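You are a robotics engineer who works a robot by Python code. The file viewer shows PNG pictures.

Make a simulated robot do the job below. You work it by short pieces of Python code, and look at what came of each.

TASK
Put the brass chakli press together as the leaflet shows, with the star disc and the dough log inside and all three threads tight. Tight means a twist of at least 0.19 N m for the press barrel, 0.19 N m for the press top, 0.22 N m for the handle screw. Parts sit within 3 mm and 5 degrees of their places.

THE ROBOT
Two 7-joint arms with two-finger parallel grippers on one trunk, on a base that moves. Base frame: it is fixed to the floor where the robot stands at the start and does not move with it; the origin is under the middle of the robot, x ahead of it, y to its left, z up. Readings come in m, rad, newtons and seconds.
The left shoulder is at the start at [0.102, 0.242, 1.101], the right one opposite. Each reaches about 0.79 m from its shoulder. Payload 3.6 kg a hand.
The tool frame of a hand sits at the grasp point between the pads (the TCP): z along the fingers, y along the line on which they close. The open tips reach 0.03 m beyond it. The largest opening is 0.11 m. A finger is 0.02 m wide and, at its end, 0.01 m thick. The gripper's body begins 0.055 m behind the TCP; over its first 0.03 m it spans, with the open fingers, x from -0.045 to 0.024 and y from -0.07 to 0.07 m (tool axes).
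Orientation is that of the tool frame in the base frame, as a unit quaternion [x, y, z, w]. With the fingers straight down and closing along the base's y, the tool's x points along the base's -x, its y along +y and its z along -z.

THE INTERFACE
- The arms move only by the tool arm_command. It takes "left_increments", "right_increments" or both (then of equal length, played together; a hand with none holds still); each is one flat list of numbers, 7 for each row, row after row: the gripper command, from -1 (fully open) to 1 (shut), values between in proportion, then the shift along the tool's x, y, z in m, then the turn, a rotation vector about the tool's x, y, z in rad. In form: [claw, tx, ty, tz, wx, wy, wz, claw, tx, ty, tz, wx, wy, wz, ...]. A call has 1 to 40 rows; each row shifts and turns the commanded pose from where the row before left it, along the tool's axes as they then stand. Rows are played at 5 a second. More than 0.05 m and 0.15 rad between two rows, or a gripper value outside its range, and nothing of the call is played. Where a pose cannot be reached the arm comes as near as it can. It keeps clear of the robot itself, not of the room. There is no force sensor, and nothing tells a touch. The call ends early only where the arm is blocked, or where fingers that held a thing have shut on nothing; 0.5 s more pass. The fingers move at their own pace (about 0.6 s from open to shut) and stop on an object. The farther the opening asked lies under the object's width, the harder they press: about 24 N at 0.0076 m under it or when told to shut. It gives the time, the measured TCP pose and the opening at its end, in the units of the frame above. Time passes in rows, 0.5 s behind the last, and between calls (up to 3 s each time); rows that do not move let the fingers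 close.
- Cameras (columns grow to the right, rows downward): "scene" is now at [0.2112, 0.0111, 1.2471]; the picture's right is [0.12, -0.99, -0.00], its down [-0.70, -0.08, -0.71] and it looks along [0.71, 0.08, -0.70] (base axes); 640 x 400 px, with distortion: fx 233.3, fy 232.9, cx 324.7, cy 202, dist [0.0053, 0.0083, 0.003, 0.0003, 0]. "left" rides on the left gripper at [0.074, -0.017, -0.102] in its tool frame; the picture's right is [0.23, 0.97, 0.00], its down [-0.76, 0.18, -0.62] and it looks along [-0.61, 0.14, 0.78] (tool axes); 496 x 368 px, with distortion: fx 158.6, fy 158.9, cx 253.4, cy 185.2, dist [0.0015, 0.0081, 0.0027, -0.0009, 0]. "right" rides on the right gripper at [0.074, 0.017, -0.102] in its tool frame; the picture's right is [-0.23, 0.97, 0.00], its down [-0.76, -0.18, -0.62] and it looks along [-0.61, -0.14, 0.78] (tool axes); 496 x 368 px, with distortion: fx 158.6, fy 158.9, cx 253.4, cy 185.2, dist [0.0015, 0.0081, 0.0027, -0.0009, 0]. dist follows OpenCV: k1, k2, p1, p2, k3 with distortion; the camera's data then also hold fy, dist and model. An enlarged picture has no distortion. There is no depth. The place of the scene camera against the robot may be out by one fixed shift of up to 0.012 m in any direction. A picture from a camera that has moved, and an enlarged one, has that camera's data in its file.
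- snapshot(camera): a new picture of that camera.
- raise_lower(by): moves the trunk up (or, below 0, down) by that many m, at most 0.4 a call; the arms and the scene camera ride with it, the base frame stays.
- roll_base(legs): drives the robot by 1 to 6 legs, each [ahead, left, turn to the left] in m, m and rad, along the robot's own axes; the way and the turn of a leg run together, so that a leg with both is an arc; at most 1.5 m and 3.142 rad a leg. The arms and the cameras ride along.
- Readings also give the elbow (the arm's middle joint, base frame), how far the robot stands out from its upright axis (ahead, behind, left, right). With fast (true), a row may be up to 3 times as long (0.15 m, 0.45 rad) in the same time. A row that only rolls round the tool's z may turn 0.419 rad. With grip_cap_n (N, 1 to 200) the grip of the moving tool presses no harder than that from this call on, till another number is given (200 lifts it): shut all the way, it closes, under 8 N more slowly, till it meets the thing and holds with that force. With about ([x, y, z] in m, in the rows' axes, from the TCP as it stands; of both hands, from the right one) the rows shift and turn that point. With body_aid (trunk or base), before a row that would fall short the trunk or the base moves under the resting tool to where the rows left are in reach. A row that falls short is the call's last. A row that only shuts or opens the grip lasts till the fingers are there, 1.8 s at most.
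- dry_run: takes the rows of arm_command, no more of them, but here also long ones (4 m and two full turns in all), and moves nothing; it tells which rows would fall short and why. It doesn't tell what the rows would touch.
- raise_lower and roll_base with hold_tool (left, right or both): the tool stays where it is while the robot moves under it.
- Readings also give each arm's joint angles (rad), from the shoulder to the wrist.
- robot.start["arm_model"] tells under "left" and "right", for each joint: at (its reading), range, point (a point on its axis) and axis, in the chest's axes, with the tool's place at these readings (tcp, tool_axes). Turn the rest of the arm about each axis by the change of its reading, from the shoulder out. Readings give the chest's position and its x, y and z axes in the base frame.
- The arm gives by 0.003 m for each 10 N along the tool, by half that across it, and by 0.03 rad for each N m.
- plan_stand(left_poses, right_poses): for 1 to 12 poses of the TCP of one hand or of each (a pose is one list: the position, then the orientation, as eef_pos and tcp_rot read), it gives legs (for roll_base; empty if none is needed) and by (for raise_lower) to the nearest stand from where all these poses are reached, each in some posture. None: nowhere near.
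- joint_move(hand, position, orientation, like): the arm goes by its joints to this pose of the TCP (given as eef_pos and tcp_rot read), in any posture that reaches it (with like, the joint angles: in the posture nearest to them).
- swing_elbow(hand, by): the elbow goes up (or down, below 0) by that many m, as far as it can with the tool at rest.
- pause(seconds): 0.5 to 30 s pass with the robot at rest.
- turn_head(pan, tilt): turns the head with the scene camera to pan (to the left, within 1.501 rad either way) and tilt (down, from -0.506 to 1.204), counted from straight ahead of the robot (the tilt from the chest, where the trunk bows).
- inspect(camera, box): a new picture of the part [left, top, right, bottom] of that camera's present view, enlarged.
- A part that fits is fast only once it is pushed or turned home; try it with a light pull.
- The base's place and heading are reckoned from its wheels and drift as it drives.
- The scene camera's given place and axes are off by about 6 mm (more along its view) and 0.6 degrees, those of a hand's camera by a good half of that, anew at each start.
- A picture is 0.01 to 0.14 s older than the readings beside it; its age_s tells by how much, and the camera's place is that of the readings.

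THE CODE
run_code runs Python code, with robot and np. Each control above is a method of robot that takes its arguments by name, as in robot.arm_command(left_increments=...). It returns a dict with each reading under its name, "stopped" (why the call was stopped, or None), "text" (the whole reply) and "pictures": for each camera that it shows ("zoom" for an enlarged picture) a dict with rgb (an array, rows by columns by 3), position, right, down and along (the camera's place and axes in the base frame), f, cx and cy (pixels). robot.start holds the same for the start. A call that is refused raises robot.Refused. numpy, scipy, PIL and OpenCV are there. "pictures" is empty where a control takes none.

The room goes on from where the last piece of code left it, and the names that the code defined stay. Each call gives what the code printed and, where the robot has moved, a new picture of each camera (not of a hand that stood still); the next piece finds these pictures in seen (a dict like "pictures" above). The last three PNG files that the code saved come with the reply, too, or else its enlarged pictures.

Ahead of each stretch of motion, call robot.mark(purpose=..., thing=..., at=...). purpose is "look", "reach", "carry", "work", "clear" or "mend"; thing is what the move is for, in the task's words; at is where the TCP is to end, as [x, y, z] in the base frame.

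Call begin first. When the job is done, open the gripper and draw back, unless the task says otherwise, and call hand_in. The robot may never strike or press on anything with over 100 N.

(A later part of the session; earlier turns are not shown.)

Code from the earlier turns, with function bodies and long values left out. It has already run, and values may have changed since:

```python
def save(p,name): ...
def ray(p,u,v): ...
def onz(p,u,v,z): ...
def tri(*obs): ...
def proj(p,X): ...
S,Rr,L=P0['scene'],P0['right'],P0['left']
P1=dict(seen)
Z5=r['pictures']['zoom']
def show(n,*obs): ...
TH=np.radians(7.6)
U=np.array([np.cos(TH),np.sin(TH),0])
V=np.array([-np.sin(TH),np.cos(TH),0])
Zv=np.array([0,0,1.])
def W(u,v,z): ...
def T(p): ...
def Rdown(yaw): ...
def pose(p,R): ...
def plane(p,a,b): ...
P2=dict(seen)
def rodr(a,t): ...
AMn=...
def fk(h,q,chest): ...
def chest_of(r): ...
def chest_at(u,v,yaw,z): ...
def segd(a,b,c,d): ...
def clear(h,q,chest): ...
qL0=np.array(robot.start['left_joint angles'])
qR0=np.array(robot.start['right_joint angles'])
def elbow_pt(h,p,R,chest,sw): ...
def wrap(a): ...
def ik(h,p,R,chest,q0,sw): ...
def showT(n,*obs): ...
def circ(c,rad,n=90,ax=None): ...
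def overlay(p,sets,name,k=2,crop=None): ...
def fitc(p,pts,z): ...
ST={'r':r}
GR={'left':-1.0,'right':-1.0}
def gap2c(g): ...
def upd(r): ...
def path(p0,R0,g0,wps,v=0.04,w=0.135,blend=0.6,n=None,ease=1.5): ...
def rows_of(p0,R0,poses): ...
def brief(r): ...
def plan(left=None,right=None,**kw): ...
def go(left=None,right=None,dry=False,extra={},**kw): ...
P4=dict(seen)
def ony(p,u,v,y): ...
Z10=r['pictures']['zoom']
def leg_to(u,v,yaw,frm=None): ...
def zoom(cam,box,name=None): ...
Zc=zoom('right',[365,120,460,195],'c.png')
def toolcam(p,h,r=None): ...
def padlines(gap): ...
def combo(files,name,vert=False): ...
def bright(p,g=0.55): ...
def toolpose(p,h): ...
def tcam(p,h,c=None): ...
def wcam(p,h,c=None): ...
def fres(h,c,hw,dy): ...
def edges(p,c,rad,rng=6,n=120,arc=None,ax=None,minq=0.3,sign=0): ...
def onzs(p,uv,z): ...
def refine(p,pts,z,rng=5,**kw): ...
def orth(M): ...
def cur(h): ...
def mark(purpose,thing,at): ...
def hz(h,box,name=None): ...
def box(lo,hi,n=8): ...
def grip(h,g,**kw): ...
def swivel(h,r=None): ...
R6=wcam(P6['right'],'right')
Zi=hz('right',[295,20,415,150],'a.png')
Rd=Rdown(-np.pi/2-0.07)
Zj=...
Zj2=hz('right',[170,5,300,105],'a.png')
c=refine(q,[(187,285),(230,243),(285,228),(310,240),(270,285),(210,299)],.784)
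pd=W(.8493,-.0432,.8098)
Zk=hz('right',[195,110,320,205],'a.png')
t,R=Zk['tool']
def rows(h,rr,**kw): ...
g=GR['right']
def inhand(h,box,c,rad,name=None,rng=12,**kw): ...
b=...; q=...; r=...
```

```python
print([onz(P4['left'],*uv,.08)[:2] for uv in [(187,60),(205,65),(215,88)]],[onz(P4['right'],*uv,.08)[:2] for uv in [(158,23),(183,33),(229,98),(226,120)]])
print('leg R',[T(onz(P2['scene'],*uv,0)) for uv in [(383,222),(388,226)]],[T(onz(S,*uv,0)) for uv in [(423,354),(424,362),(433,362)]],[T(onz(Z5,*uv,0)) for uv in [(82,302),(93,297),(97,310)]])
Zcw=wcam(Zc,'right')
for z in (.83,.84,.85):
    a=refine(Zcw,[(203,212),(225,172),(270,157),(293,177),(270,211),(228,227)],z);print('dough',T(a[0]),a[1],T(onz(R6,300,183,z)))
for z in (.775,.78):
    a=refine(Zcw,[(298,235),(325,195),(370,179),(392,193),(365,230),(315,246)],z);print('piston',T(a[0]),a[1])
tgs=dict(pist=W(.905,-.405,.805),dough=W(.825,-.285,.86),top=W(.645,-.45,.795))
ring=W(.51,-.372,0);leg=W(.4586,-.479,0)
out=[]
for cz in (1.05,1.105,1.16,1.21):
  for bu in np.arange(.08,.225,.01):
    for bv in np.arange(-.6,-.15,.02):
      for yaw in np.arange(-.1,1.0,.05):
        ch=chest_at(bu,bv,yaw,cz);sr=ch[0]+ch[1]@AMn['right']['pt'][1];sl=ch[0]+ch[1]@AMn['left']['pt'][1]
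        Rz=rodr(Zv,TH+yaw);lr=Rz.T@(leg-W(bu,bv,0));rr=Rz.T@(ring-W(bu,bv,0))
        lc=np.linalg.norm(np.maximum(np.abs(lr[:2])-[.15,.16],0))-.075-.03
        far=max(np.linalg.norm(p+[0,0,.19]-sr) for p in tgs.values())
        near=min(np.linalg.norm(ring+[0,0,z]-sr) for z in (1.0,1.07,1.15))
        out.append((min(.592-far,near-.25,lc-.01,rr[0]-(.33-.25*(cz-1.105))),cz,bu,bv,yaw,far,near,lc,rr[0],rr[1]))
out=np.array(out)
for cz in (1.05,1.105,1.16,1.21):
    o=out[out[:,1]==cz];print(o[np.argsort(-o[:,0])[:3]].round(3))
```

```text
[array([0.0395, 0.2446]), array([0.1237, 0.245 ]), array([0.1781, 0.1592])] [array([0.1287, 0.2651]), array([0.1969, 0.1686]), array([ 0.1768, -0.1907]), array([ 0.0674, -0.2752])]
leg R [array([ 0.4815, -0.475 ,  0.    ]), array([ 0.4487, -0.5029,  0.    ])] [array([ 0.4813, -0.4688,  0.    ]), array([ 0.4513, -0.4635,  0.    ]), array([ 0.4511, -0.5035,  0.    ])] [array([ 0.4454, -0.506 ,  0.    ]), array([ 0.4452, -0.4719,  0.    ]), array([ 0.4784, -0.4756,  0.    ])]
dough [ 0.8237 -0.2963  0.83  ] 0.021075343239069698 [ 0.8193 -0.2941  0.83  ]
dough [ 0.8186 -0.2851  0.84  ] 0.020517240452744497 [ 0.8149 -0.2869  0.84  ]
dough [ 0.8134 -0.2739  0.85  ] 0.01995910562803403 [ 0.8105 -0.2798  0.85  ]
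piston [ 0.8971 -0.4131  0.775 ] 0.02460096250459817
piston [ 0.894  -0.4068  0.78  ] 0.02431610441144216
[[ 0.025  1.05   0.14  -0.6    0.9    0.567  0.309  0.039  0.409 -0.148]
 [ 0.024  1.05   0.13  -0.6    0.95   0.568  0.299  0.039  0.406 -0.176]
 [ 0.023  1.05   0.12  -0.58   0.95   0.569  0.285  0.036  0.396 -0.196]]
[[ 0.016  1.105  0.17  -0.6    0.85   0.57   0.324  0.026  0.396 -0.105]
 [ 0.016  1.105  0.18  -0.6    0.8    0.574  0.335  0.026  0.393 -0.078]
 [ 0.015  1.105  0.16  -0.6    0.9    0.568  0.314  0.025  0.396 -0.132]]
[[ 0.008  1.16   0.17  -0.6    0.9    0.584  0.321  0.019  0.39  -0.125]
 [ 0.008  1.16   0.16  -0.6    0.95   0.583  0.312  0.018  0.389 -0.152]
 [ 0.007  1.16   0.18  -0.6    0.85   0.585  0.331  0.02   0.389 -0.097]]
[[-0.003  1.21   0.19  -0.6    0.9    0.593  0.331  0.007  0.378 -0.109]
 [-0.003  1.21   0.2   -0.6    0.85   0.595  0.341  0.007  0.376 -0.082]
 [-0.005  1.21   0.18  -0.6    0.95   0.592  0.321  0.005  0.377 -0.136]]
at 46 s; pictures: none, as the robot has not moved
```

```python
def Rside(az,th):
    # fingers point along azimuth az (table axes), th below level, camera on top
    d=np.cos(az)*U+np.sin(az)*V;z=np.cos(th)*d-np.sin(th)*Zv;x=np.sin(th)*d+np.cos(th)*Zv
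    return np.array([x,np.cross(z,x),z]).T
tgs['pist']=W(.897,-.412,.805);tgs['dough']=W(.822,-.293,.855)
for st in [(.14,-.62,.95,1.105),(.17,-.66,1.05,1.105),(.2,-.70,1.15,1.105),(.22,-.71,1.2,1.21),(.25,-.73,1.3,1.21)]:
    ch=chest_at(*st);sr=ch[0]+ch[1]@AMn['right']['pt'][1];sl=ch[0]+ch[1]@AMn['left']['pt'][1]
    Rz=rodr(Zv,TH+st[2]);lr=Rz.T@(leg-W(st[0],st[1],0));rr=Rz.T@(ring-W(st[0],st[1],0))
    print(st,'leg',round(np.linalg.norm(np.maximum(np.abs(lr[:2])-[.13,.19],0))-.085-.025,3),'ring',rr[:2].round(3),'sr',T(sr).round(3),'sl',T(sl).round(3),{k:round(float(np.linalg.norm(p+[0,0,.19]-sr)),3) for k,p in tgs.items()})
    for az in (90,110,130,150):
        Rs=Rside(np.radians(az),np.radians(26));p=ring+[0,0,.772]-.022*Rs[:,2]
        s=ik('right',p,Rs,ch,qR0,0.0);print('   hold R',az,s[0].round(2),round(s[1],3),round(s[2],2),clear('right',s[0],ch)['el'])
    for az in (-60,-30,0,20):
        Rs=Rside(np.radians(az),np.radians(15));p=ring+[0,0,.81]-.01*Rs[:,2]
        s=ik('left',p,Rs,ch,qL0,0.0);print('   hold L',az,s[0].round(2),round(s[1],3),round(s[2],2),clear('left',s[0],ch)['el'])
    s=ik('left',ring+[0,0,.88],Rdown(0),ch,qL0,0.0);print('   top L',s[0].round(2),round(s[2],2))
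    s=ik('right',ring+[0,0,.81],Rdown(0),ch,qR0,0.0);print('   top R',s[0].round(2),round(s[2],2))
```

```text
(0.14, -0.62, 0.95, 1.105) leg 0.06 ring [ 0.417 -0.157] sr [ 0.397 -0.677  1.101] sl [ 0.003 -0.396  1.101] {'pist': 0.576, 'dough': 0.576, 'top': 0.356}
   hold R 90 [ 0.52  1.17 -1.23  2.35 -0.34 -0.69 -1.6 ] 0.0 0.16 [ 0.651 -0.796  0.962]
   hold R 110 [ 0.34  1.19 -0.86  2.21 -2.33  0.19 -0.13] 0.0 0.3 [ 0.645 -0.813  0.966]
   hold R 130 [ 0.57  1.17 -0.96  2.02 -1.15  0.57 -1.53] 0.0 0.49 [ 0.66  -0.786  0.97 ]
   hold R 150 [-2.24  2.06  1.94  1.79 -1.09  1.02 -1.92] 0.0 -1.08 [ 0.677 -0.736  0.973]
   hold L -60 [ 1.41  0.16 -1.81  1.31  3.06 -0.82  1.52] 0.0 -0.2 [ 0.152 -0.15   0.975]
   hold L -30 [ 1.4   0.28 -1.91  1.74  2.06  0.18  2.13] 0.0 0.66 [ 0.116 -0.133  0.972]
   hold L 0 [ 1.42  0.13 -2.06  1.91 -0.16 -1.15 -1.03] 0.0 0.51 [ 0.158 -0.156  0.97 ]
   hold L 20 [ 1.42 -0.09 -2.12  1.86  0.25 -1.77 -0.7 ] 0.0 0.31 [ 0.209 -0.198  0.971]
   top L [ 1.75 -0.27 -1.62  1.33  2.12 -1.85  1.23] 0.14
   top R [ 1.59  0.75 -1.68  2.14 -2.38  1.74 -1.31] 0.38
(0.17, -0.66, 1.05, 1.105) leg 0.061 ring [ 0.419 -0.152] sr [ 0.431 -0.691  1.101] sl [ 0.012 -0.45   1.101] {'pist': 0.553, 'dough': 0.561, 'top': 0.342}
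   hold R 90 [ 0.75  1.12 -1.51  2.37 -0.34 -0.95 -1.39] 0.0 0.14 [ 0.704 -0.754  0.961]
   hold R 110 [ 0.4   1.18 -0.98  2.26  0.09 -0.27 -2.29] 0.0 0.25 [ 0.693 -0.796  0.965]
   hold R 130 [ 0.53  1.17 -0.96  2.08 -1.25  0.42 -1.33] 0.0 0.44 [ 0.701 -0.779  0.969]
   hold R 150 [-2.3   2.04  1.97  1.86 -1.08  0.88 -1.81] 0.0 -1.14 [ 0.714 -0.733  0.973]
   hold L -60 [ 1.41  0.12 -1.79  1.2   3.09 -1.02  1.57] 0.0 -0.23 [ 0.147 -0.197  0.975]
   hold L -30 [ 1.4   0.3  -1.88  1.68  0.61  0.11 -2.71] 0.0 0.69 [ 0.094 -0.177  0.973]
   hold L 0 [ 1.41  0.2  -2.03  1.91 -0.27 -0.95 -1.11] 0.0 0.54 [ 0.122 -0.188  0.97 ]
   hold L 20 [ 1.42 -0.   -2.11  1.9   0.11 -1.59 -0.81] 0.0 0.4 [ 0.176 -0.217  0.97 ]
   top L [ 1.75 -0.25 -1.62  1.35  2.12 -1.85  1.13] 0.15
   top R [ 1.59  0.73 -1.68  2.12 -2.37  1.74 -1.21] 0.39
(0.2, -0.7, 1.15, 1.105) leg 0.067 ring [ 0.426 -0.149] sr [ 0.463 -0.705  1.101] sl [ 0.022 -0.507  1.101] {'pist': 0.534, 'dough': 0.549, 'top': 0.334}
   hold R 90 [ 0.95  1.05 -1.74  2.37  2.21  1.21  1.27] 0.0 0.14 [ 0.743 -0.704  0.961]
   hold R 110 [ 0.52  1.17 -1.14  2.28 -0.2  -0.44 -1.88] 0.0 0.23 [ 0.737 -0.769  0.964]
   hold R 130 [ 0.53  1.17 -0.99  2.12 -1.48  0.28 -1.01] 0.0 0.4 [ 0.74  -0.766  0.969]
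   hold R 150 [-2.34  2.02  2.    1.9  -1.08  0.74 -1.71] 0.0 -1.19 [ 0.748 -0.726  0.972]
   hold L -60 [ 1.41  0.05 -1.78  1.04 -3.13 -1.24  1.62] 0.0 -0.27 [ 0.151 -0.251  0.976]
   hold L -30 [ 1.4   0.29 -1.84  1.59 -3.14 -0.29  1.22] 0.0 -0.28 [ 0.08  -0.227  0.973]
   hold L 0 [ 1.41  0.25 -1.99  1.87 -0.38 -0.73 -1.17] 0.0 0.58 [ 0.089 -0.23   0.971]
   hold L 20 [ 1.42  0.08 -2.08  1.91 -0.02 -1.38 -0.92] 0.0 0.48 [ 0.139 -0.248  0.97 ]
   top L [ 1.75 -0.24 -1.62  1.33  2.12 -1.85  1.01] 0.16
   top R [ 1.59  0.72 -1.68  2.1  -2.37  1.73 -1.12] 0.42
(0.22, -0.71, 1.2, 1.21) leg 0.062 ring [ 0.42  -0.148] sr [ 0.474 -0.724  1.207] sl [ 0.024 -0.548  1.207] {'pist': 0.566, 'dough': 0.577, 'top': 0.392}
   hold R 90 [ 0.78  0.86 -1.78  1.97 -0.5  -1.14 -0.97] 0.0 0.54 [ 0.722 -0.686  1.019]
   hold R 110 [ 0.5   0.97 -1.33  1.9  -0.87 -0.39 -1.3 ] 0.0 0.61 [ 0.725 -0.744  1.02 ]
   hold R 130 [ 0.49  0.97 -1.16  1.75 -0.66  0.23 -1.94] 0.0 0.76 [ 0.727 -0.742  1.023]
   hold R 150 [-2.47  2.23  1.92  1.54 -0.91  0.75 -2.05] 0.0 -1.32 [ 0.728 -0.703  1.025]
Traceback (most recent call last):
  File "code43", line 16, in <module>
    s=ik('left',p,Rs,ch,qL0,0.0);print('   hold L',az,s[0].round(2),round(s[1],3),round(s[2],2),clear('left',s[0],ch)['el'])
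                                                      ~^^^
TypeError: 'NoneType' object is not subscriptable
at 46 s; pictures: none, as the robot has not moved
```

```python
mark('carry','star disc',W(.575,.02,1.10))
r=go(right=[(W(.80,-.09,1.10),Rd),(W(.575,.02,1.10),Rdown(-np.radians(85)))],v=0.04)
fp=[circ(W(u,v,0),.33,40) for u,v in [(.12,-.35),(.04,-.56),(.225,-.67)]]
def front(p,X): return X[(X-p['position'])@p['along']>0.3]
overlay(P4['right'],[front(P4['right'],x) for x in fp],'1.png',k=1);overlay(P1['right'],fp,'2.png',k=1);combo(['1.png','2.png'],'a.png')
```

```text
t 48.5 stopped None base [0.2217, -0.107, 0.903] chest [0.2481, -0.0707, 1.2143]
left uvz [0.3174 0.2925 1.0554] z [ 0.0027 -0.0036 -1.    ] x [-0.7065  0.7077 -0.0044] gap 0.0591 
   q [1.82, 1.014, -1.592, 2.239, 2.306, -1.939, 0.298] elbow [0.0415 0.393  1.2344]
right uvz [0.5733 0.02   1.0999] z [ 0.0055 -0.0058 -1.    ] x [-0.087   0.9962 -0.0062] gap 0.0545 
   q [1.876, 0.723, -1.496, 2.168, -2.033, 2.04, -0.112] elbow [ 0.7253 -0.2198  1.2586]
at 48 s; pictures: scene, right, a.png
```

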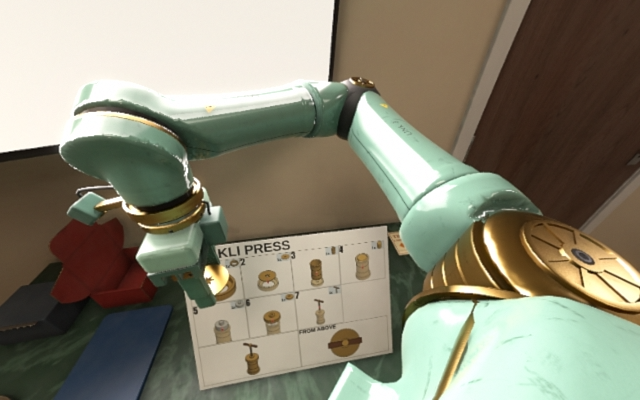

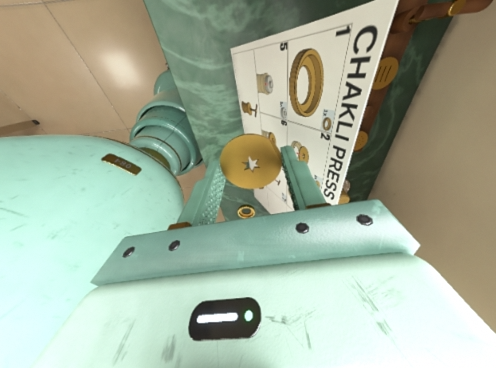

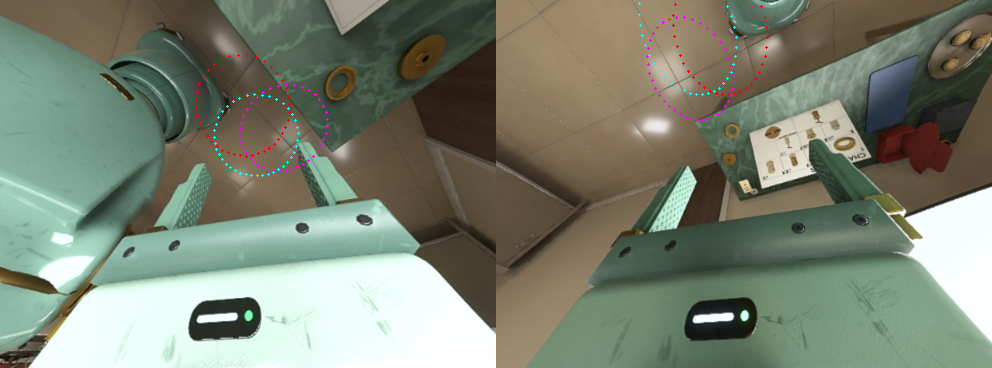

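```python
mark('carry','star disc',W(.53,-.40,1.05))
l1=leg_to(0.04,-0.585,1.035);p1=W(.04,-.585,0);l2=leg_to(0.225,-0.68,1.035,frm=[p1[0],p1[1],TH+1.035]);print(l1,l2)
r=upd(robot.roll_base(legs=[l1,l2]));print(r['stopped'],T(list(r['robot x, y, heading'][:2])+[0]),r['robot x, y, heading'][2]-TH)
if r['stopped'] is None:
    r=upd(robot.raise_lower(by=-0.05))
    r=upd(robot.turn_head(pan=-0.35,tilt=0.92));brief(r)
```

```text
[-0.45686912936244606, -0.1489829245187947, 0.2646450231515689] [0.0127603736775744, -0.20757449955042323, 0.0]
None [ 0.2152 -0.6947  0.    ] 1.028354976848431
t 55.6 stopped None base [0.3048, -0.6599, 1.161] chest [0.3331, -0.6025, 1.1657]
left uvz [ 0.2188 -0.2517  1.0045] z [ 0.0031 -0.0032 -1.    ] x [-0.8611  0.5084 -0.0043] gap 0.0591 
   q [1.85, 1.037, -1.573, 2.299, 2.313, -1.95, 0.342] elbow [-0.0696 -0.2101  1.184 ]
right uvz [ 0.5374 -0.4498  1.0496] z [ 0.0013  0.0016 -1.    ] x [-0.3359  0.9419  0.001 ] gap 0.0545 
   q [1.932, 0.737, -1.501, 2.229, -2.007, 2.014, -0.052] elbow [ 0.7559 -0.6408  1.2125]
at 56 s; pictures: scene, right, left
```

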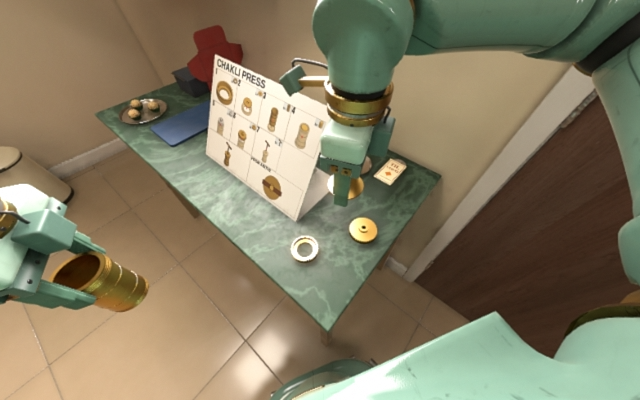

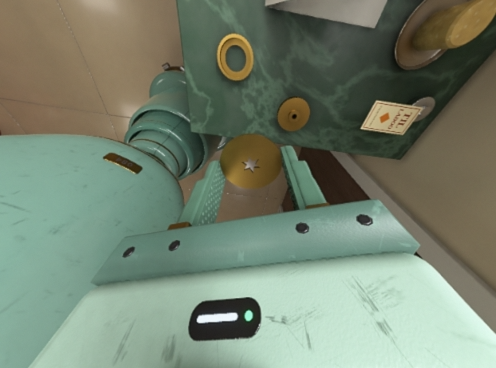

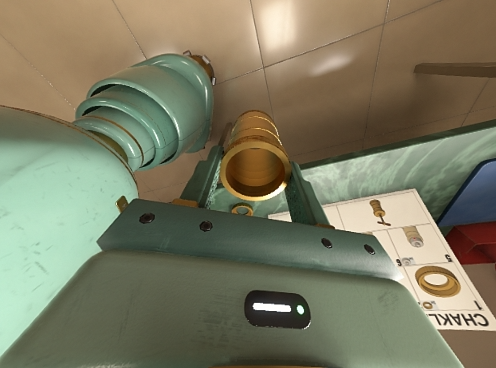

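```python
P7=dict(seen)
Zr1=hz('right',[190,22,282,92],'a.png')
Zp1=hz('right',[345,0,496,165],'b.png')
Zt1=hz('right',[250,82,334,145])
Zs1=zoom('scene',[280,145,450,275],'c.png')
Zs2=zoom('scene',[20,225,170,330])
q=wcam(P7['right'],'right');c0=onz(q,235,58,.772);print(T(c0))
for z in (.768,.772,.776):
    a=refine(Zr1,proj(Zr1,circ(c0,.034,6)),z,rng=8);print(T(a[0]),a[1],a[3])
```

```text
[ 0.4984 -0.3765  0.772 ]
[ 0.4983 -0.378   0.768 ] 0.03358408443241152 (120, 120, 0.11)
[ 0.4986 -0.3779  0.772 ] 0.03322974107217933 (120, 120, 0.11)
[ 0.499  -0.3779  0.776 ] 0.03287540205914142 (120, 120, 0.11)
at 56 s; pictures: a.png, b.png, c.png
```

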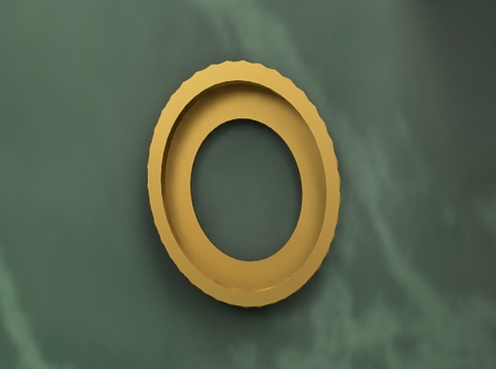

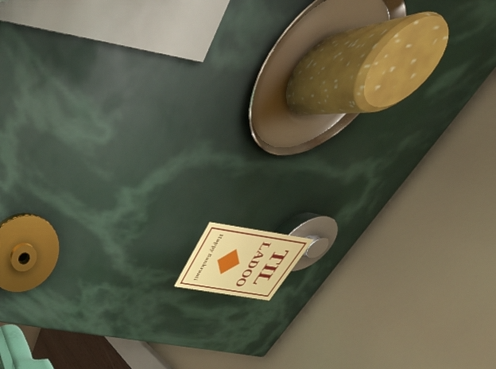

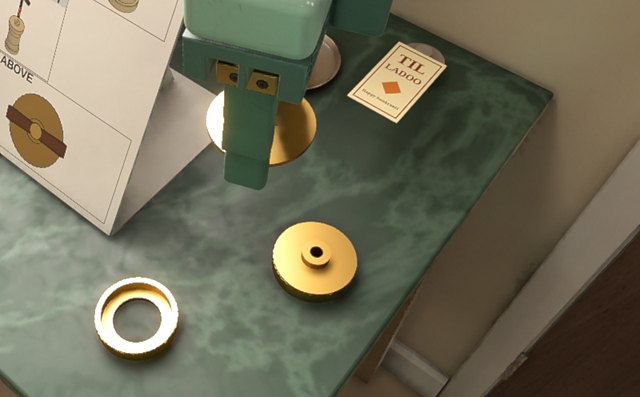

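```python
Rp=Rdown(-np.radians(68))
mark('carry','star disc',W(.4986,-.378,.85))
r=go(right=[(W(.50,-.383,.93),Rp),(W(.4986,-.378,.85),Rp)],v=0.035)
Zr2=hz('right',[190,95,315,195],'a.png')
Zs3=zoom('scene',[265,195,365,275],'b.png')
```

```text
t 57.6 stopped None base [0.3048, -0.6599, 1.161] chest [0.333, -0.6025, 1.1657]
left uvz [ 0.2188 -0.2517  1.0045] z [ 0.0069 -0.0045 -1.    ] x [-0.8611  0.5084 -0.0082] gap 0.0591 
   q [1.85, 1.037, -1.573, 2.299, 2.313, -1.95, 0.342] elbow [-0.0696 -0.2101  1.184 ]
right uvz [ 0.498  -0.3779  0.8508] z [-0.0012 -0.0016 -1.    ] x [-0.3744  0.9273 -0.001 ] gap 0.0545 
   q [1.538, 0.457, -1.74, 1.915, -2.334, 1.665, 0.065] elbow [ 0.711  -0.5688  1.0951]
at 58 s; pictures: scene, right, a.png, b.png
```

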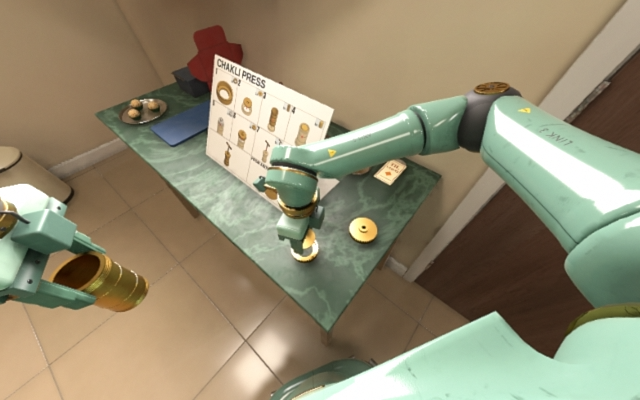

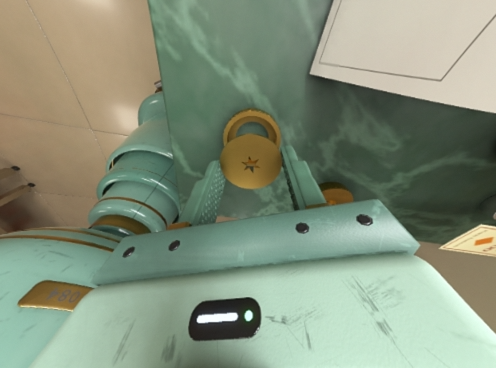

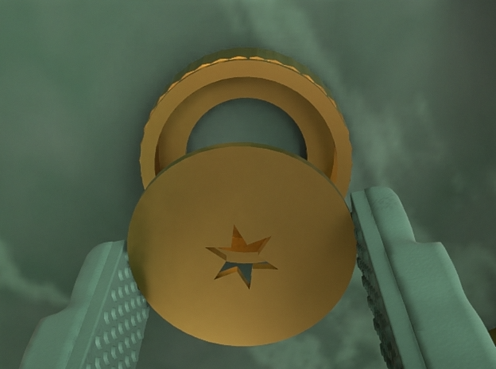

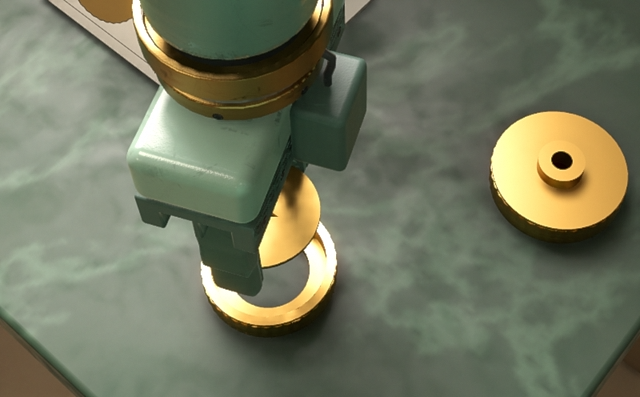

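```python
def notdisc(u,v): return ((u-242)/120)**2+((v-245)/108)**2>1 or (abs(u-240)<13 and 243<v<270)
t,R=Zr2['tool'];print('tool',T(t))
for z in (.762,.766,.77,.774,.778):
    o=[]
    for nm,p1,p2 in (('out',[(148,185),(235,61),(340,190),(248,307)],[(140,170),(170,88),(245,59),(320,90),(352,165),(240,263)]),
                     ('in',[(162,185),(238,80),(326,190),(248,293)],[(155,160),(190,97),(245,77),(310,103),(337,165),(240,252)]),
                     ('hole',[(190,188),(243,118),(302,190),(247,261)],[(187,150),(205,113),(247,98),(290,117),(307,155)])):
        a=refine(Zr1,p1,z,rng=3);b=refine(Zr2,p2,z,rng=3,arc=notdisc)
        print(z,nm,T(a[0])[:2],round(a[1],4),a[3],T(b[0])[:2],round(b[1],4),b[3],'tool',R.T@(b[0]-t))
q=tcam(Zr2,'right')
for z in (.0235,.0245,.0255):
    b=refine(q,[(127,245),(242,147),(357,250),(245,346)],z);print('disc',b[0],b[1],b[3])
b=refine(Zr2,[(155,160),(190,97),(245,77),(310,103),(337,165),(240,252)],.773,rng=3,arc=notdisc);c=b[0]
overlay(bright(Zr2),[circ(c,b[1]),circ(c,.0332),circ(c-[0,0,.012],.0332),circ(c-[0,0,.01],.0197)],'a.png',k=4,crop=[120,30,380,300])
```

```text
tool [ 0.4977 -0.3768  0.8505]
0.762 out [ 0.4978 -0.378 ] 0.0341 (120, 120, 0.11) [ 0.4982 -0.3807] 0.0353 (61, 72, 0.15) tool [-0.0039 -0.0008  0.0885]
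0.762 in [ 0.4977 -0.3781] 0.0294 (92, 95, 0.06) [ 0.4984 -0.3815] 0.0305 (62, 62, 0.07) tool [-0.0047 -0.001   0.0885]
0.762 hole [ 0.4986 -0.378 ] 0.0199 (120, 120, 0.07) [ 0.4978 -0.3773] 0.0201 (55, 55, 0.06) tool [-0.0006  0.0001  0.0885]
0.766 out [ 0.4981 -0.378 ] 0.0338 (120, 120, 0.11) [ 0.498 -0.379] 0.0345 (61, 72, 0.15) tool [-0.0022 -0.0004  0.0845]
0.766 in [ 0.4981 -0.378 ] 0.0291 (92, 95, 0.06) [ 0.4981 -0.3799] 0.0299 (62, 62, 0.07) tool [-0.0031 -0.0006  0.0845]
0.766 hole [ 0.4989 -0.378 ] 0.0197 (120, 120, 0.07) [ 0.4976 -0.3757] 0.0196 (55, 55, 0.06) tool [0.001  0.0005 0.0845]
0.77 out [ 0.4985 -0.378 ] 0.0334 (120, 120, 0.11) [ 0.4978 -0.3773] 0.0338 (61, 72, 0.15) tool [-0.0006  0.      0.0805]
0.77 in [ 0.4984 -0.378 ] 0.0288 (92, 95, 0.06) [ 0.4979 -0.3782] 0.0292 (62, 62, 0.07) tool [-0.0014 -0.0002  0.0805]
0.77 hole [ 0.4993 -0.378 ] 0.0195 (120, 120, 0.07) [ 0.4974 -0.3741] 0.0192 (55, 55, 0.05) tool [0.0026 0.0009 0.0805]
0.774 out [ 0.4988 -0.3779] 0.0331 (120, 120, 0.11) [ 0.4976 -0.3757] 0.033 (62, 72, 0.15) tool [0.001  0.0004 0.0765]
0.774 in [ 0.4988 -0.378 ] 0.0285 (92, 95, 0.06) [ 0.4977 -0.3765] 0.0286 (62, 62, 0.07) tool [0.0002 0.0002 0.0765]
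0.774 hole [ 0.4996 -0.378 ] 0.0193 (120, 120, 0.07) [ 0.4972 -0.3725] 0.0188 (55, 55, 0.05) tool [0.0041 0.0013 0.0765]
0.778 out [ 0.4992 -0.3779] 0.0327 (120, 120, 0.11) [ 0.4974 -0.374 ] 0.0323 (62, 72, 0.14) tool [0.0027 0.0009 0.0725]
0.778 in [ 0.4991 -0.378 ] 0.0282 (92, 95, 0.06) [ 0.4975 -0.3748] 0.0279 (62, 62, 0.07) tool [0.0019 0.0007 0.0725]
0.778 hole [ 0.4999 -0.378 ] 0.0191 (120, 120, 0.06) [ 0.497  -0.3709] 0.0183 (55, 55, 0.05) tool [0.0057 0.0017 0.0725]
disc [ 0.0013 -0.0001  0.0235] 0.027571357026885908 (112, 117, 0.12)
disc [ 0.0007 -0.0003  0.0245] 0.027797583013694026 (112, 117, 0.12)
disc [ 0.0001 -0.0004  0.0255] 0.028023896440171156 (112, 117, 0.12)
at 58 s; pictures: a.png
```

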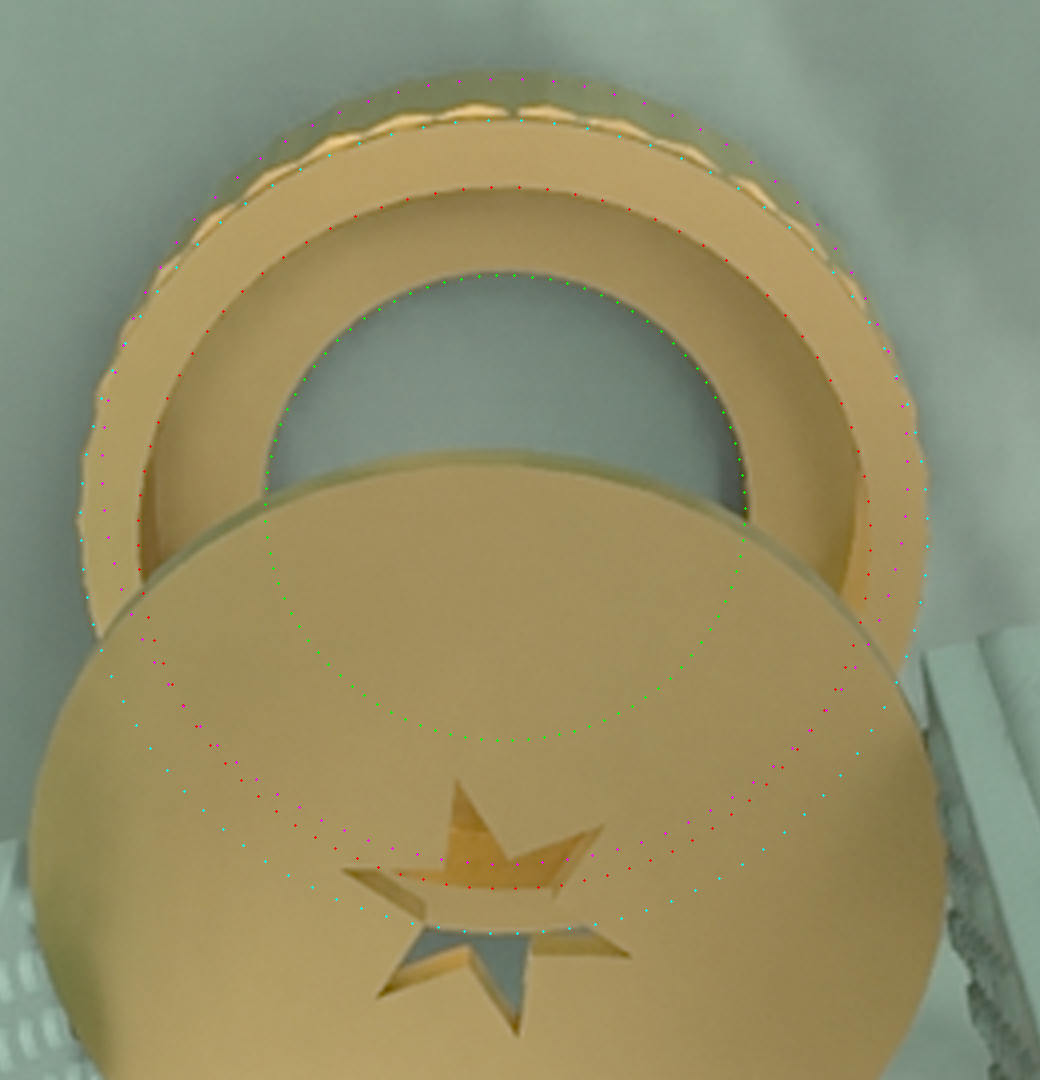

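```python
mark('carry','star disc',W(.498,-.377,.805))
r=rows('right',[[1,-.0002,.0003,.015,0,0,0],[1,-.0002,.0002,.016,0,0,0],[1,0,0,.01,0,0,0],[1,0,0,.004,0,0,0]])
Zr3=hz('right',[195,110,310,205],'a.png')
Zs3=zoom('scene',[270,215,345,275],'b.png')
```

```text
t 58.6 stopped None base [0.3049, -0.6599, 1.161] chest [0.333, -0.6026, 1.1658]
left uvz [ 0.2188 -0.2517  1.0045] z [ 0.005  -0.0039 -1.    ] x [-0.8611  0.5084 -0.0063] gap 0.0591 
   q [1.85, 1.037, -1.573, 2.299, 2.313, -1.95, 0.342] elbow [-0.0696 -0.2101  1.184 ]
right uvz [ 0.4993 -0.3771  0.8053] z [ 0.  0. -1.] x [-0.3718  0.9283  0.    ] gap 0.0545 
   q [1.45, 0.442, -1.78, 1.841, -2.389, 1.587, 0.072] elbow [ 0.7045 -0.5656  1.0757]
at 59 s; pictures: scene, right, a.png, b.png
```

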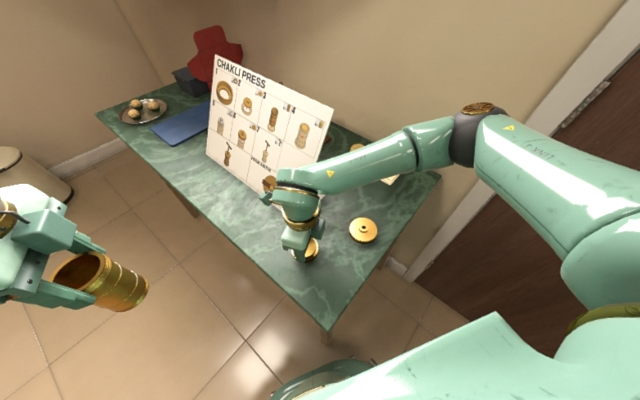

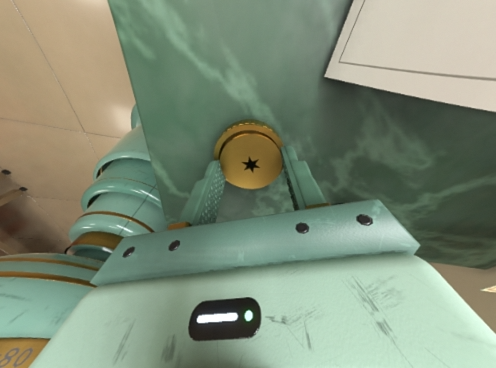

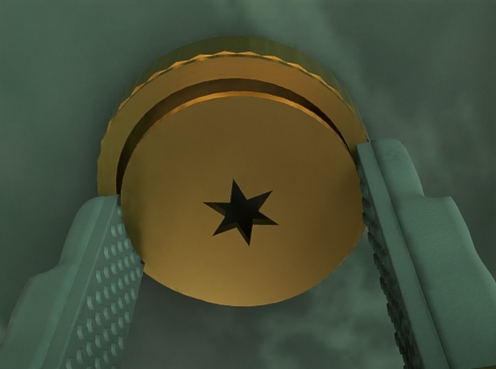

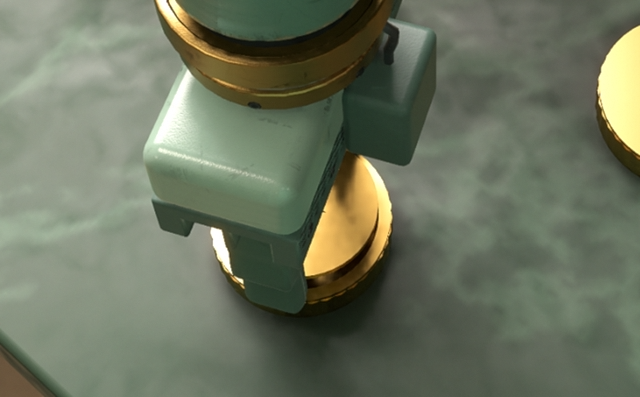

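```python
q=tcam(Zr3,'right')
for z in (.030,.031,.032):
    b=refine(q,[(117,185),(140,122),(180,90),(230,78),(290,92),(335,127)],z,rng=3,arc=lambda u,v:v<(190 if u<240 else 135),sign=1);print('ring in',b[0],b[1],b[3])
for z in (.0235,.0245,.0255):
    b=refine(q,[(121,200),(240,96),(362,200),(245,306)],z,rng=3);print('disc',b[0],b[1],b[3])
print(T(Zr3['tool'][0]))
```

```text
ring in [ 0.0022 -0.0013  0.03  ] 0.02826529856362012 (48, 48, 0.04)
ring in [ 0.0016 -0.0014  0.031 ] 0.028485652239307123 (48, 48, 0.04)
ring in [ 0.0011 -0.0016  0.032 ] 0.02870600652013667 (48, 48, 0.04)
disc [ 0.0013 -0.0001  0.0235] 0.027579883044556816 (89, 95, 0.13)
disc [ 0.0007 -0.0003  0.0245] 0.027807895139362257 (89, 95, 0.13)
disc [ 0.0001 -0.0004  0.0255] 0.028034212702798413 (88, 95, 0.12)
[ 0.4995 -0.3775  0.8044]
at 59 s; pictures: none, as the robot has not moved
```

```python
r=rows('right',[[1,.0008,-.0011,.0003,0,0,0]])
Zr3=hz('right',[195,110,310,205],'a.png');q=tcam(Zr3,'right')
for z in (.030,.031):
    b=refine(q,proj(q,circ([.001,-.0005,.0307],.0285,6)),z,rng=6,arc=lambda u,v:v<(185 if u<240 else 135),sign=1);print('ring in',b[0],b[1],b[3])
```

```text
t 59.2 stopped None base [0.3049, -0.6599, 1.161] chest [0.333, -0.6026, 1.1658]
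left uvz [ 0.2188 -0.2518  1.0044] z [ 0.0076 -0.0026 -1.    ] x [-0.8611  0.5084 -0.0078] gap 0.0591 
   q [1.848, 1.037, -1.573, 2.299, 2.313, -1.95, 0.342] elbow [-0.0696 -0.2101  1.184 ]
right uvz [ 0.4975 -0.3776  0.804 ] z [ 0.  0. -1.] x [-0.3718  0.9283  0.    ] gap 0.0545 
   q [1.45, 0.438, -1.78, 1.84, -2.391, 1.587, 0.073] elbow [ 0.7023 -0.5674  1.0728]
ring in [ 0.001  -0.0005  0.03  ] 0.02821960657858142 (45, 45, 0.05)
ring in [ 0.0005 -0.0006  0.031 ] 0.028439426068351672 (45, 45, 0.05)
at 59 s; pictures: scene, a.png
```

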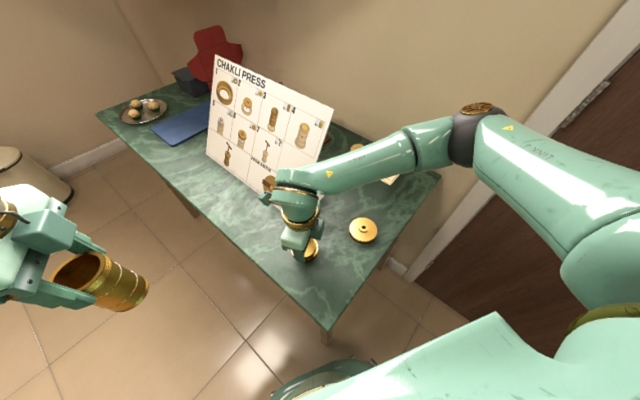

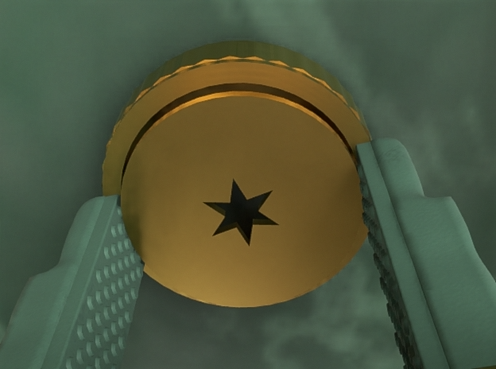

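```python
mark('clear','star disc',cur('right')[0])
r=grip('right',gap2c(.07))
Zr4=hz('right',[195,110,310,205],'a.png');q=tcam(Zr4,'right')
Zs3=zoom('scene',[270,215,345,275],'b.png')
```

```text
grip right 0.0696 None
at 60 s; pictures: scene, right, a.png, b.png
```

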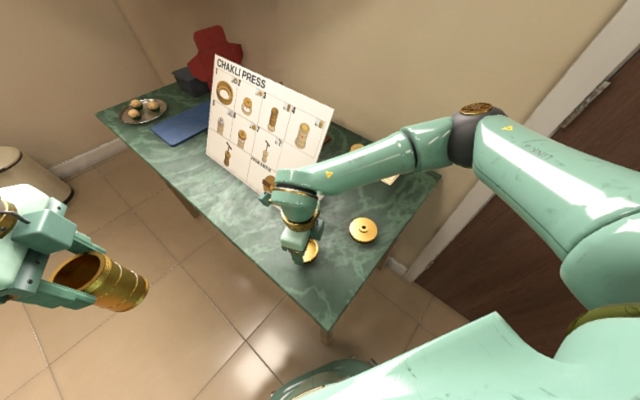

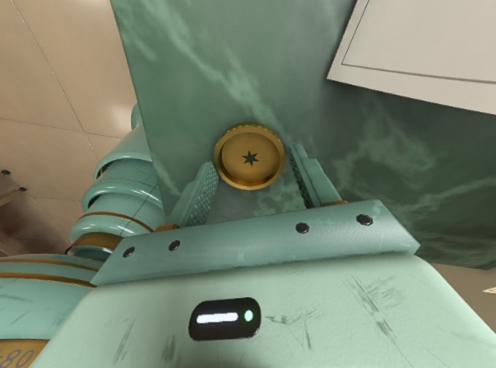

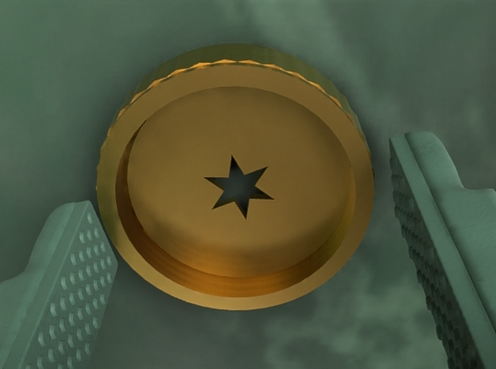

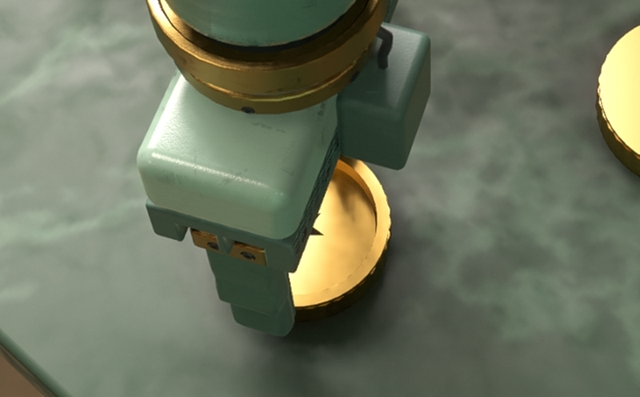

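```python
q=tcam(Zr4,'right');t,R=Zr4['tool']
for z in (.031,.032):
    b=refine(q,[(116,195),(235,86),(356,190),(240,297)],z,rng=3);print('ring in',b[0],b[1],b[3],T(t+R@b[0]))
b=refine(q,[(116,195),(235,86),(356,190),(240,297)],.0312,rng=3);c=b[0];RING=t+R@c
overlay(bright(q),[circ(c,b[1]),circ(c+[0,0,.008],.0278),circ(c+[0,0,.0135],.0337)],'a.png',k=3,crop=[80,20,400,330])
print(T(RING))
c0=onz(wcam(P7['right'],'right'),294,114,.778)
for z in (.775,.78):
    a=refine(Zt1,proj(Zt1,circ(c0,.035,6)),z,rng=8);print('top',T(a[0]),a[1],a[3])
ch=chest_of(ST['r'])
def holdpose(az,th,ring=RING,zt=.7605,over=.003,clr=.0025):
    Rs=Rside(np.radians(az),np.radians(th));d=np.cos(np.radians(az))*U+np.sin(np.radians(az))*V
    corner=np.array([ring[0],ring[1],zt+clr])+over*d
    return corner-Rs@[-.01,0,.03],Rs
for az in (100,110,120,130):
    p,Rs=holdpose(az,26)
    for sw in (0,.3,.6):
        s=ik('right',p,Rs,ch,[.6,1,-1.3,2,-1,.5,-1.5],sw);print(az,sw,s[0].round(2),round(s[1],3),round(s[2],2),clear('right',s[0],ch)['el'])
    print('   ',[T(p+Rs@x).round(3) for x in ([-.045,.02,-.058],[-.045,-.02,-.058],[-.024,.065,-.055],[-.012,.06,-.02])])
```

```text
ring in [-0.0003 -0.0021  0.031 ] 0.028714322936536023 (114, 114, 0.06) [ 0.4959 -0.3775  0.7726]
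ring in [-0.0008 -0.0022  0.032 ] 0.028936366459116236 (114, 114, 0.06) [ 0.4959 -0.3781  0.7716]
[ 0.4959 -0.3776  0.7724]
top [ 0.6312 -0.4613  0.775 ] 0.03531670071363946 (100, 110, 0.18)
top [ 0.6299 -0.4602  0.78  ] 0.03484133982377911 (100, 110, 0.18)
100 0 [ 0.98  0.84 -1.85  2.08 -0.45 -0.85 -1.27] 0.0 0.43 [ 0.732 -0.724  0.999]
100 0.3 [ 1.29  0.72 -2.24  2.08 -0.45 -1.06 -0.92] 0.0 0.33 [ 0.741 -0.664  1.038]
100 0.6 [ 1.5   0.54 -2.53  2.08 -0.37 -1.27 -0.61] 0.0 0.03 [ 0.728 -0.602  1.075]
    [array([ 0.531, -0.464,  0.77 ]), array([ 0.492, -0.471,  0.77 ]), array([ 0.574, -0.445,  0.788]), array([ 0.562, -0.409,  0.783])]
110 0 [ 0.9   0.9  -1.69  2.04 -0.52 -0.49 -1.49] 0.0 0.48 [ 0.734 -0.748  1.   ]
110 0.3 [ 1.26  0.82 -2.14  2.04 -0.66 -0.7  -1.04] 0.0 0.43 [ 0.75  -0.692  1.041]
110 0.6 [ 1.5   0.65 -2.48  2.04 -0.65 -0.94 -0.71] 0.0 0.09 [ 0.744 -0.631  1.08 ]
    [array([ 0.546, -0.457,  0.77 ]), array([ 0.508, -0.47 ,  0.77 ]), array([ 0.584, -0.43 ,  0.788]), array([ 0.567, -0.397,  0.783])]
120 0 [ 0.87  0.93 -1.58  1.97 -0.38 -0.17 -1.85] 0.0 0.55 [ 0.735 -0.756  1.001]
120 0.3 [ 1.24  0.87 -2.05  1.97 -0.97 -0.39 -0.98] 0.0 0.51 [ 0.753 -0.705  1.045]
120 0.6 [ 1.51  0.72 -2.43  1.97 -0.98 -0.66 -0.64] 0.0 0.14 [ 0.752 -0.648  1.085]
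    [array([ 0.559, -0.447,  0.77 ]), array([ 0.524, -0.467,  0.77 ]), array([ 0.592, -0.414,  0.788]), array([ 0.569, -0.385,  0.783])]
130 0 [ 0.88  0.92 -1.52  1.88 -1.1   0.15 -1.33] 0.0 0.63 [ 0.736 -0.751  1.002]
130 0.3 [ 1.24  0.87 -2.    1.88 -1.91 -0.18 -0.2 ] 0.0 0.57 [ 0.755 -0.705  1.047]
130 0.6 [ 1.52  0.74 -2.39  1.88 -1.49 -0.47 -0.32] 0.0 0.18 [ 0.755 -0.652  1.089]
    [array([ 0.57 , -0.435,  0.77 ]), array([ 0.539, -0.46 ,  0.77 ]), array([ 0.597, -0.397,  0.788]), array([ 0.569, -0.372,  0.783])]
at 60 s; pictures: a.png
```

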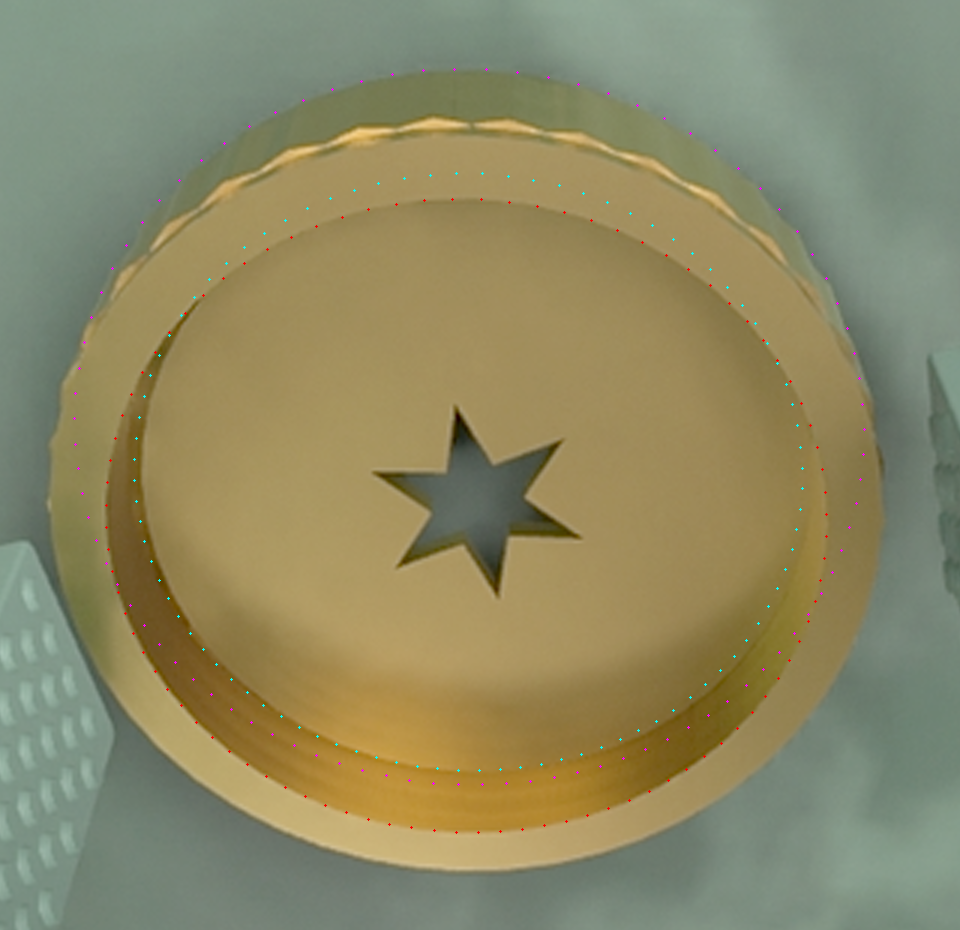

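```python
RING=W(.4959,-.3772,.7733)
def hp(az,th,clr): return holdpose(az,th,RING,.760,.003,clr)
g=gap2c(.088)
RL=Rdown(np.radians(92))
for sw in (0,):
    s=ik('left',RING+[0,0,.11],RL,ch,qL0,sw);print(s)
a=dict(right=[(*hp(115,80,.035),g),(*hp(132,50,.035),g),(*hp(128,33,.035),g),(*hp(116,27,.028),g)],left=[(W(.36,-.33,.96),RL)])
d=go(dry=True,**a)
```

```text
(array([ 1.5979,  0.    , -1.7025,  1.5635,  1.9608, -1.7305,  2.6945]), np.float64(7.28708740363487e-05), np.float64(0.401438662955179))
18 rows every row is in reach
at 60 s; pictures: scene
```

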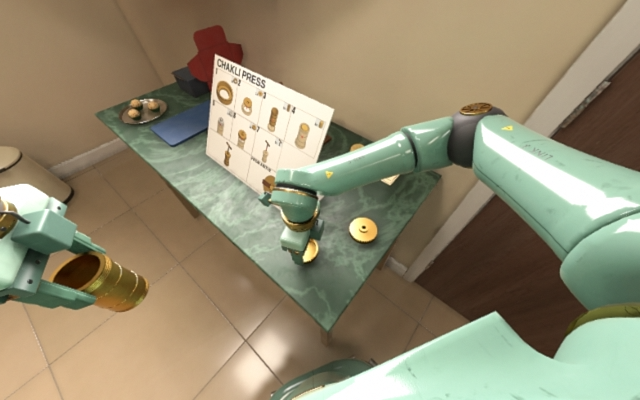

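```python
mark('reach','press ring (to hold it)',hp(116,27,.028)[0])
r=go(**a)
Zr5=hz('right',[170,120,320,240],'a.png')
Zs4=zoom('scene',[140,170,420,340],'b.png')
```

```text
t 64.2 stopped None base [0.3048, -0.6599, 1.161] chest [0.3315, -0.6012, 1.1638]
left uvz [ 0.3596 -0.3305  0.9602] z [ 0.  0. -1.] x [ 0.033  -0.9995  0.    ] gap 0.0591 
   q [2.056, 0.414, -1.932, 2.103, 2.133, -1.459, 2.613] elbow [ 0.1168 -0.2004  1.2442]
right uvz [ 0.5035 -0.3962  0.8123] z [-0.3903  0.7997 -0.4562] x [-0.1984  0.4108  0.8899] gap 0.0876 
   q [0.476, 0.899, -1.066, 2.103, -2.728, 0.396, 0.091] elbow [ 0.7034 -0.8032  0.9609]
at 64 s; pictures: scene, right, left, a.png, b.png
```

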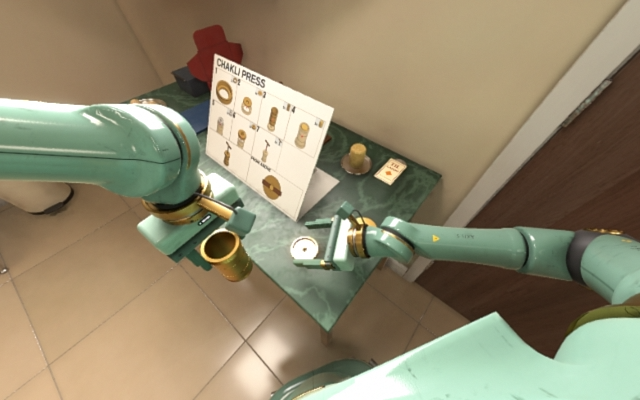

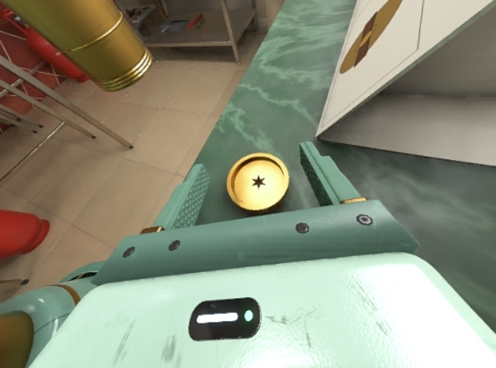

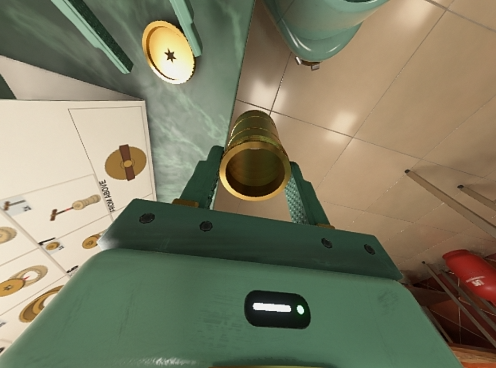

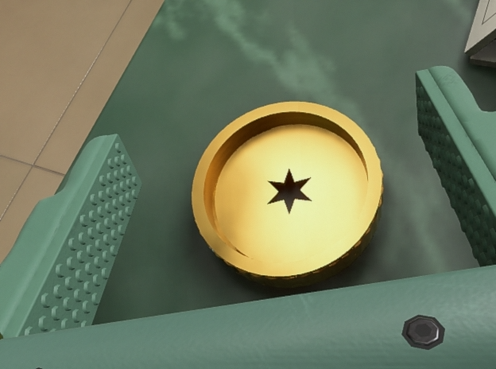

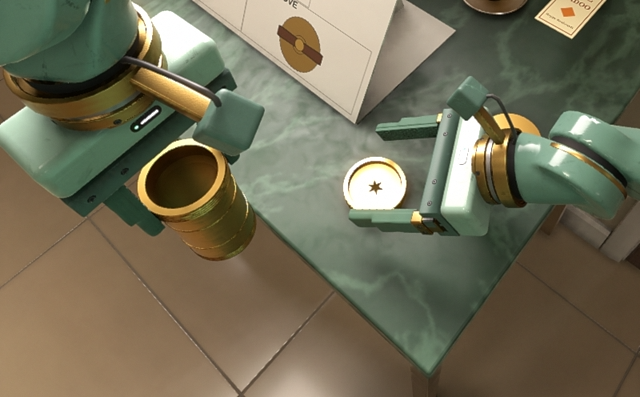

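```python
def fitR(p,pts,z,rad,**kw):
    # circle of known radius in a level plane: scale along the rays
    a=refine(p,pts,z,**kw);o=p['position'];return o+(a[0]-o)*rad/a[1],a[3]
c1=fitR(Zr5,[(192,198),(225,125),(290,101),(382,172),(350,245),(280,277)],.773,.033,rng=3);print(T(c1[0]),c1[1])
c2=fitR(Zr5,[(204,198),(230,133),(290,111),(368,172),(345,135),(225,240)],.773,.0285,rng=3,arc=lambda u,v:v<170 or (u<240 and v<240));print(T(c2[0]),c2[1])
Zl1=hz('left',[115,5,225,100],'a.png')
c3=fitR(Zl1,proj(Zl1,circ(onz(wcam(seen['left'],'left'),168,54,.773),.033,6)),.773,.033,rng=12);print(T(c3[0]),c3[1])
Zb2=hz('right',[50,0,180,105],'b.png')
```

```text
[ 0.4939 -0.3765  0.7738] (119, 120, 0.1)
[ 0.4941 -0.3768  0.7743] (55, 55, 0.07)
[ 0.4949 -0.3756  0.7739] (111, 115, 0.11)
at 64 s; pictures: a.png, b.png
```

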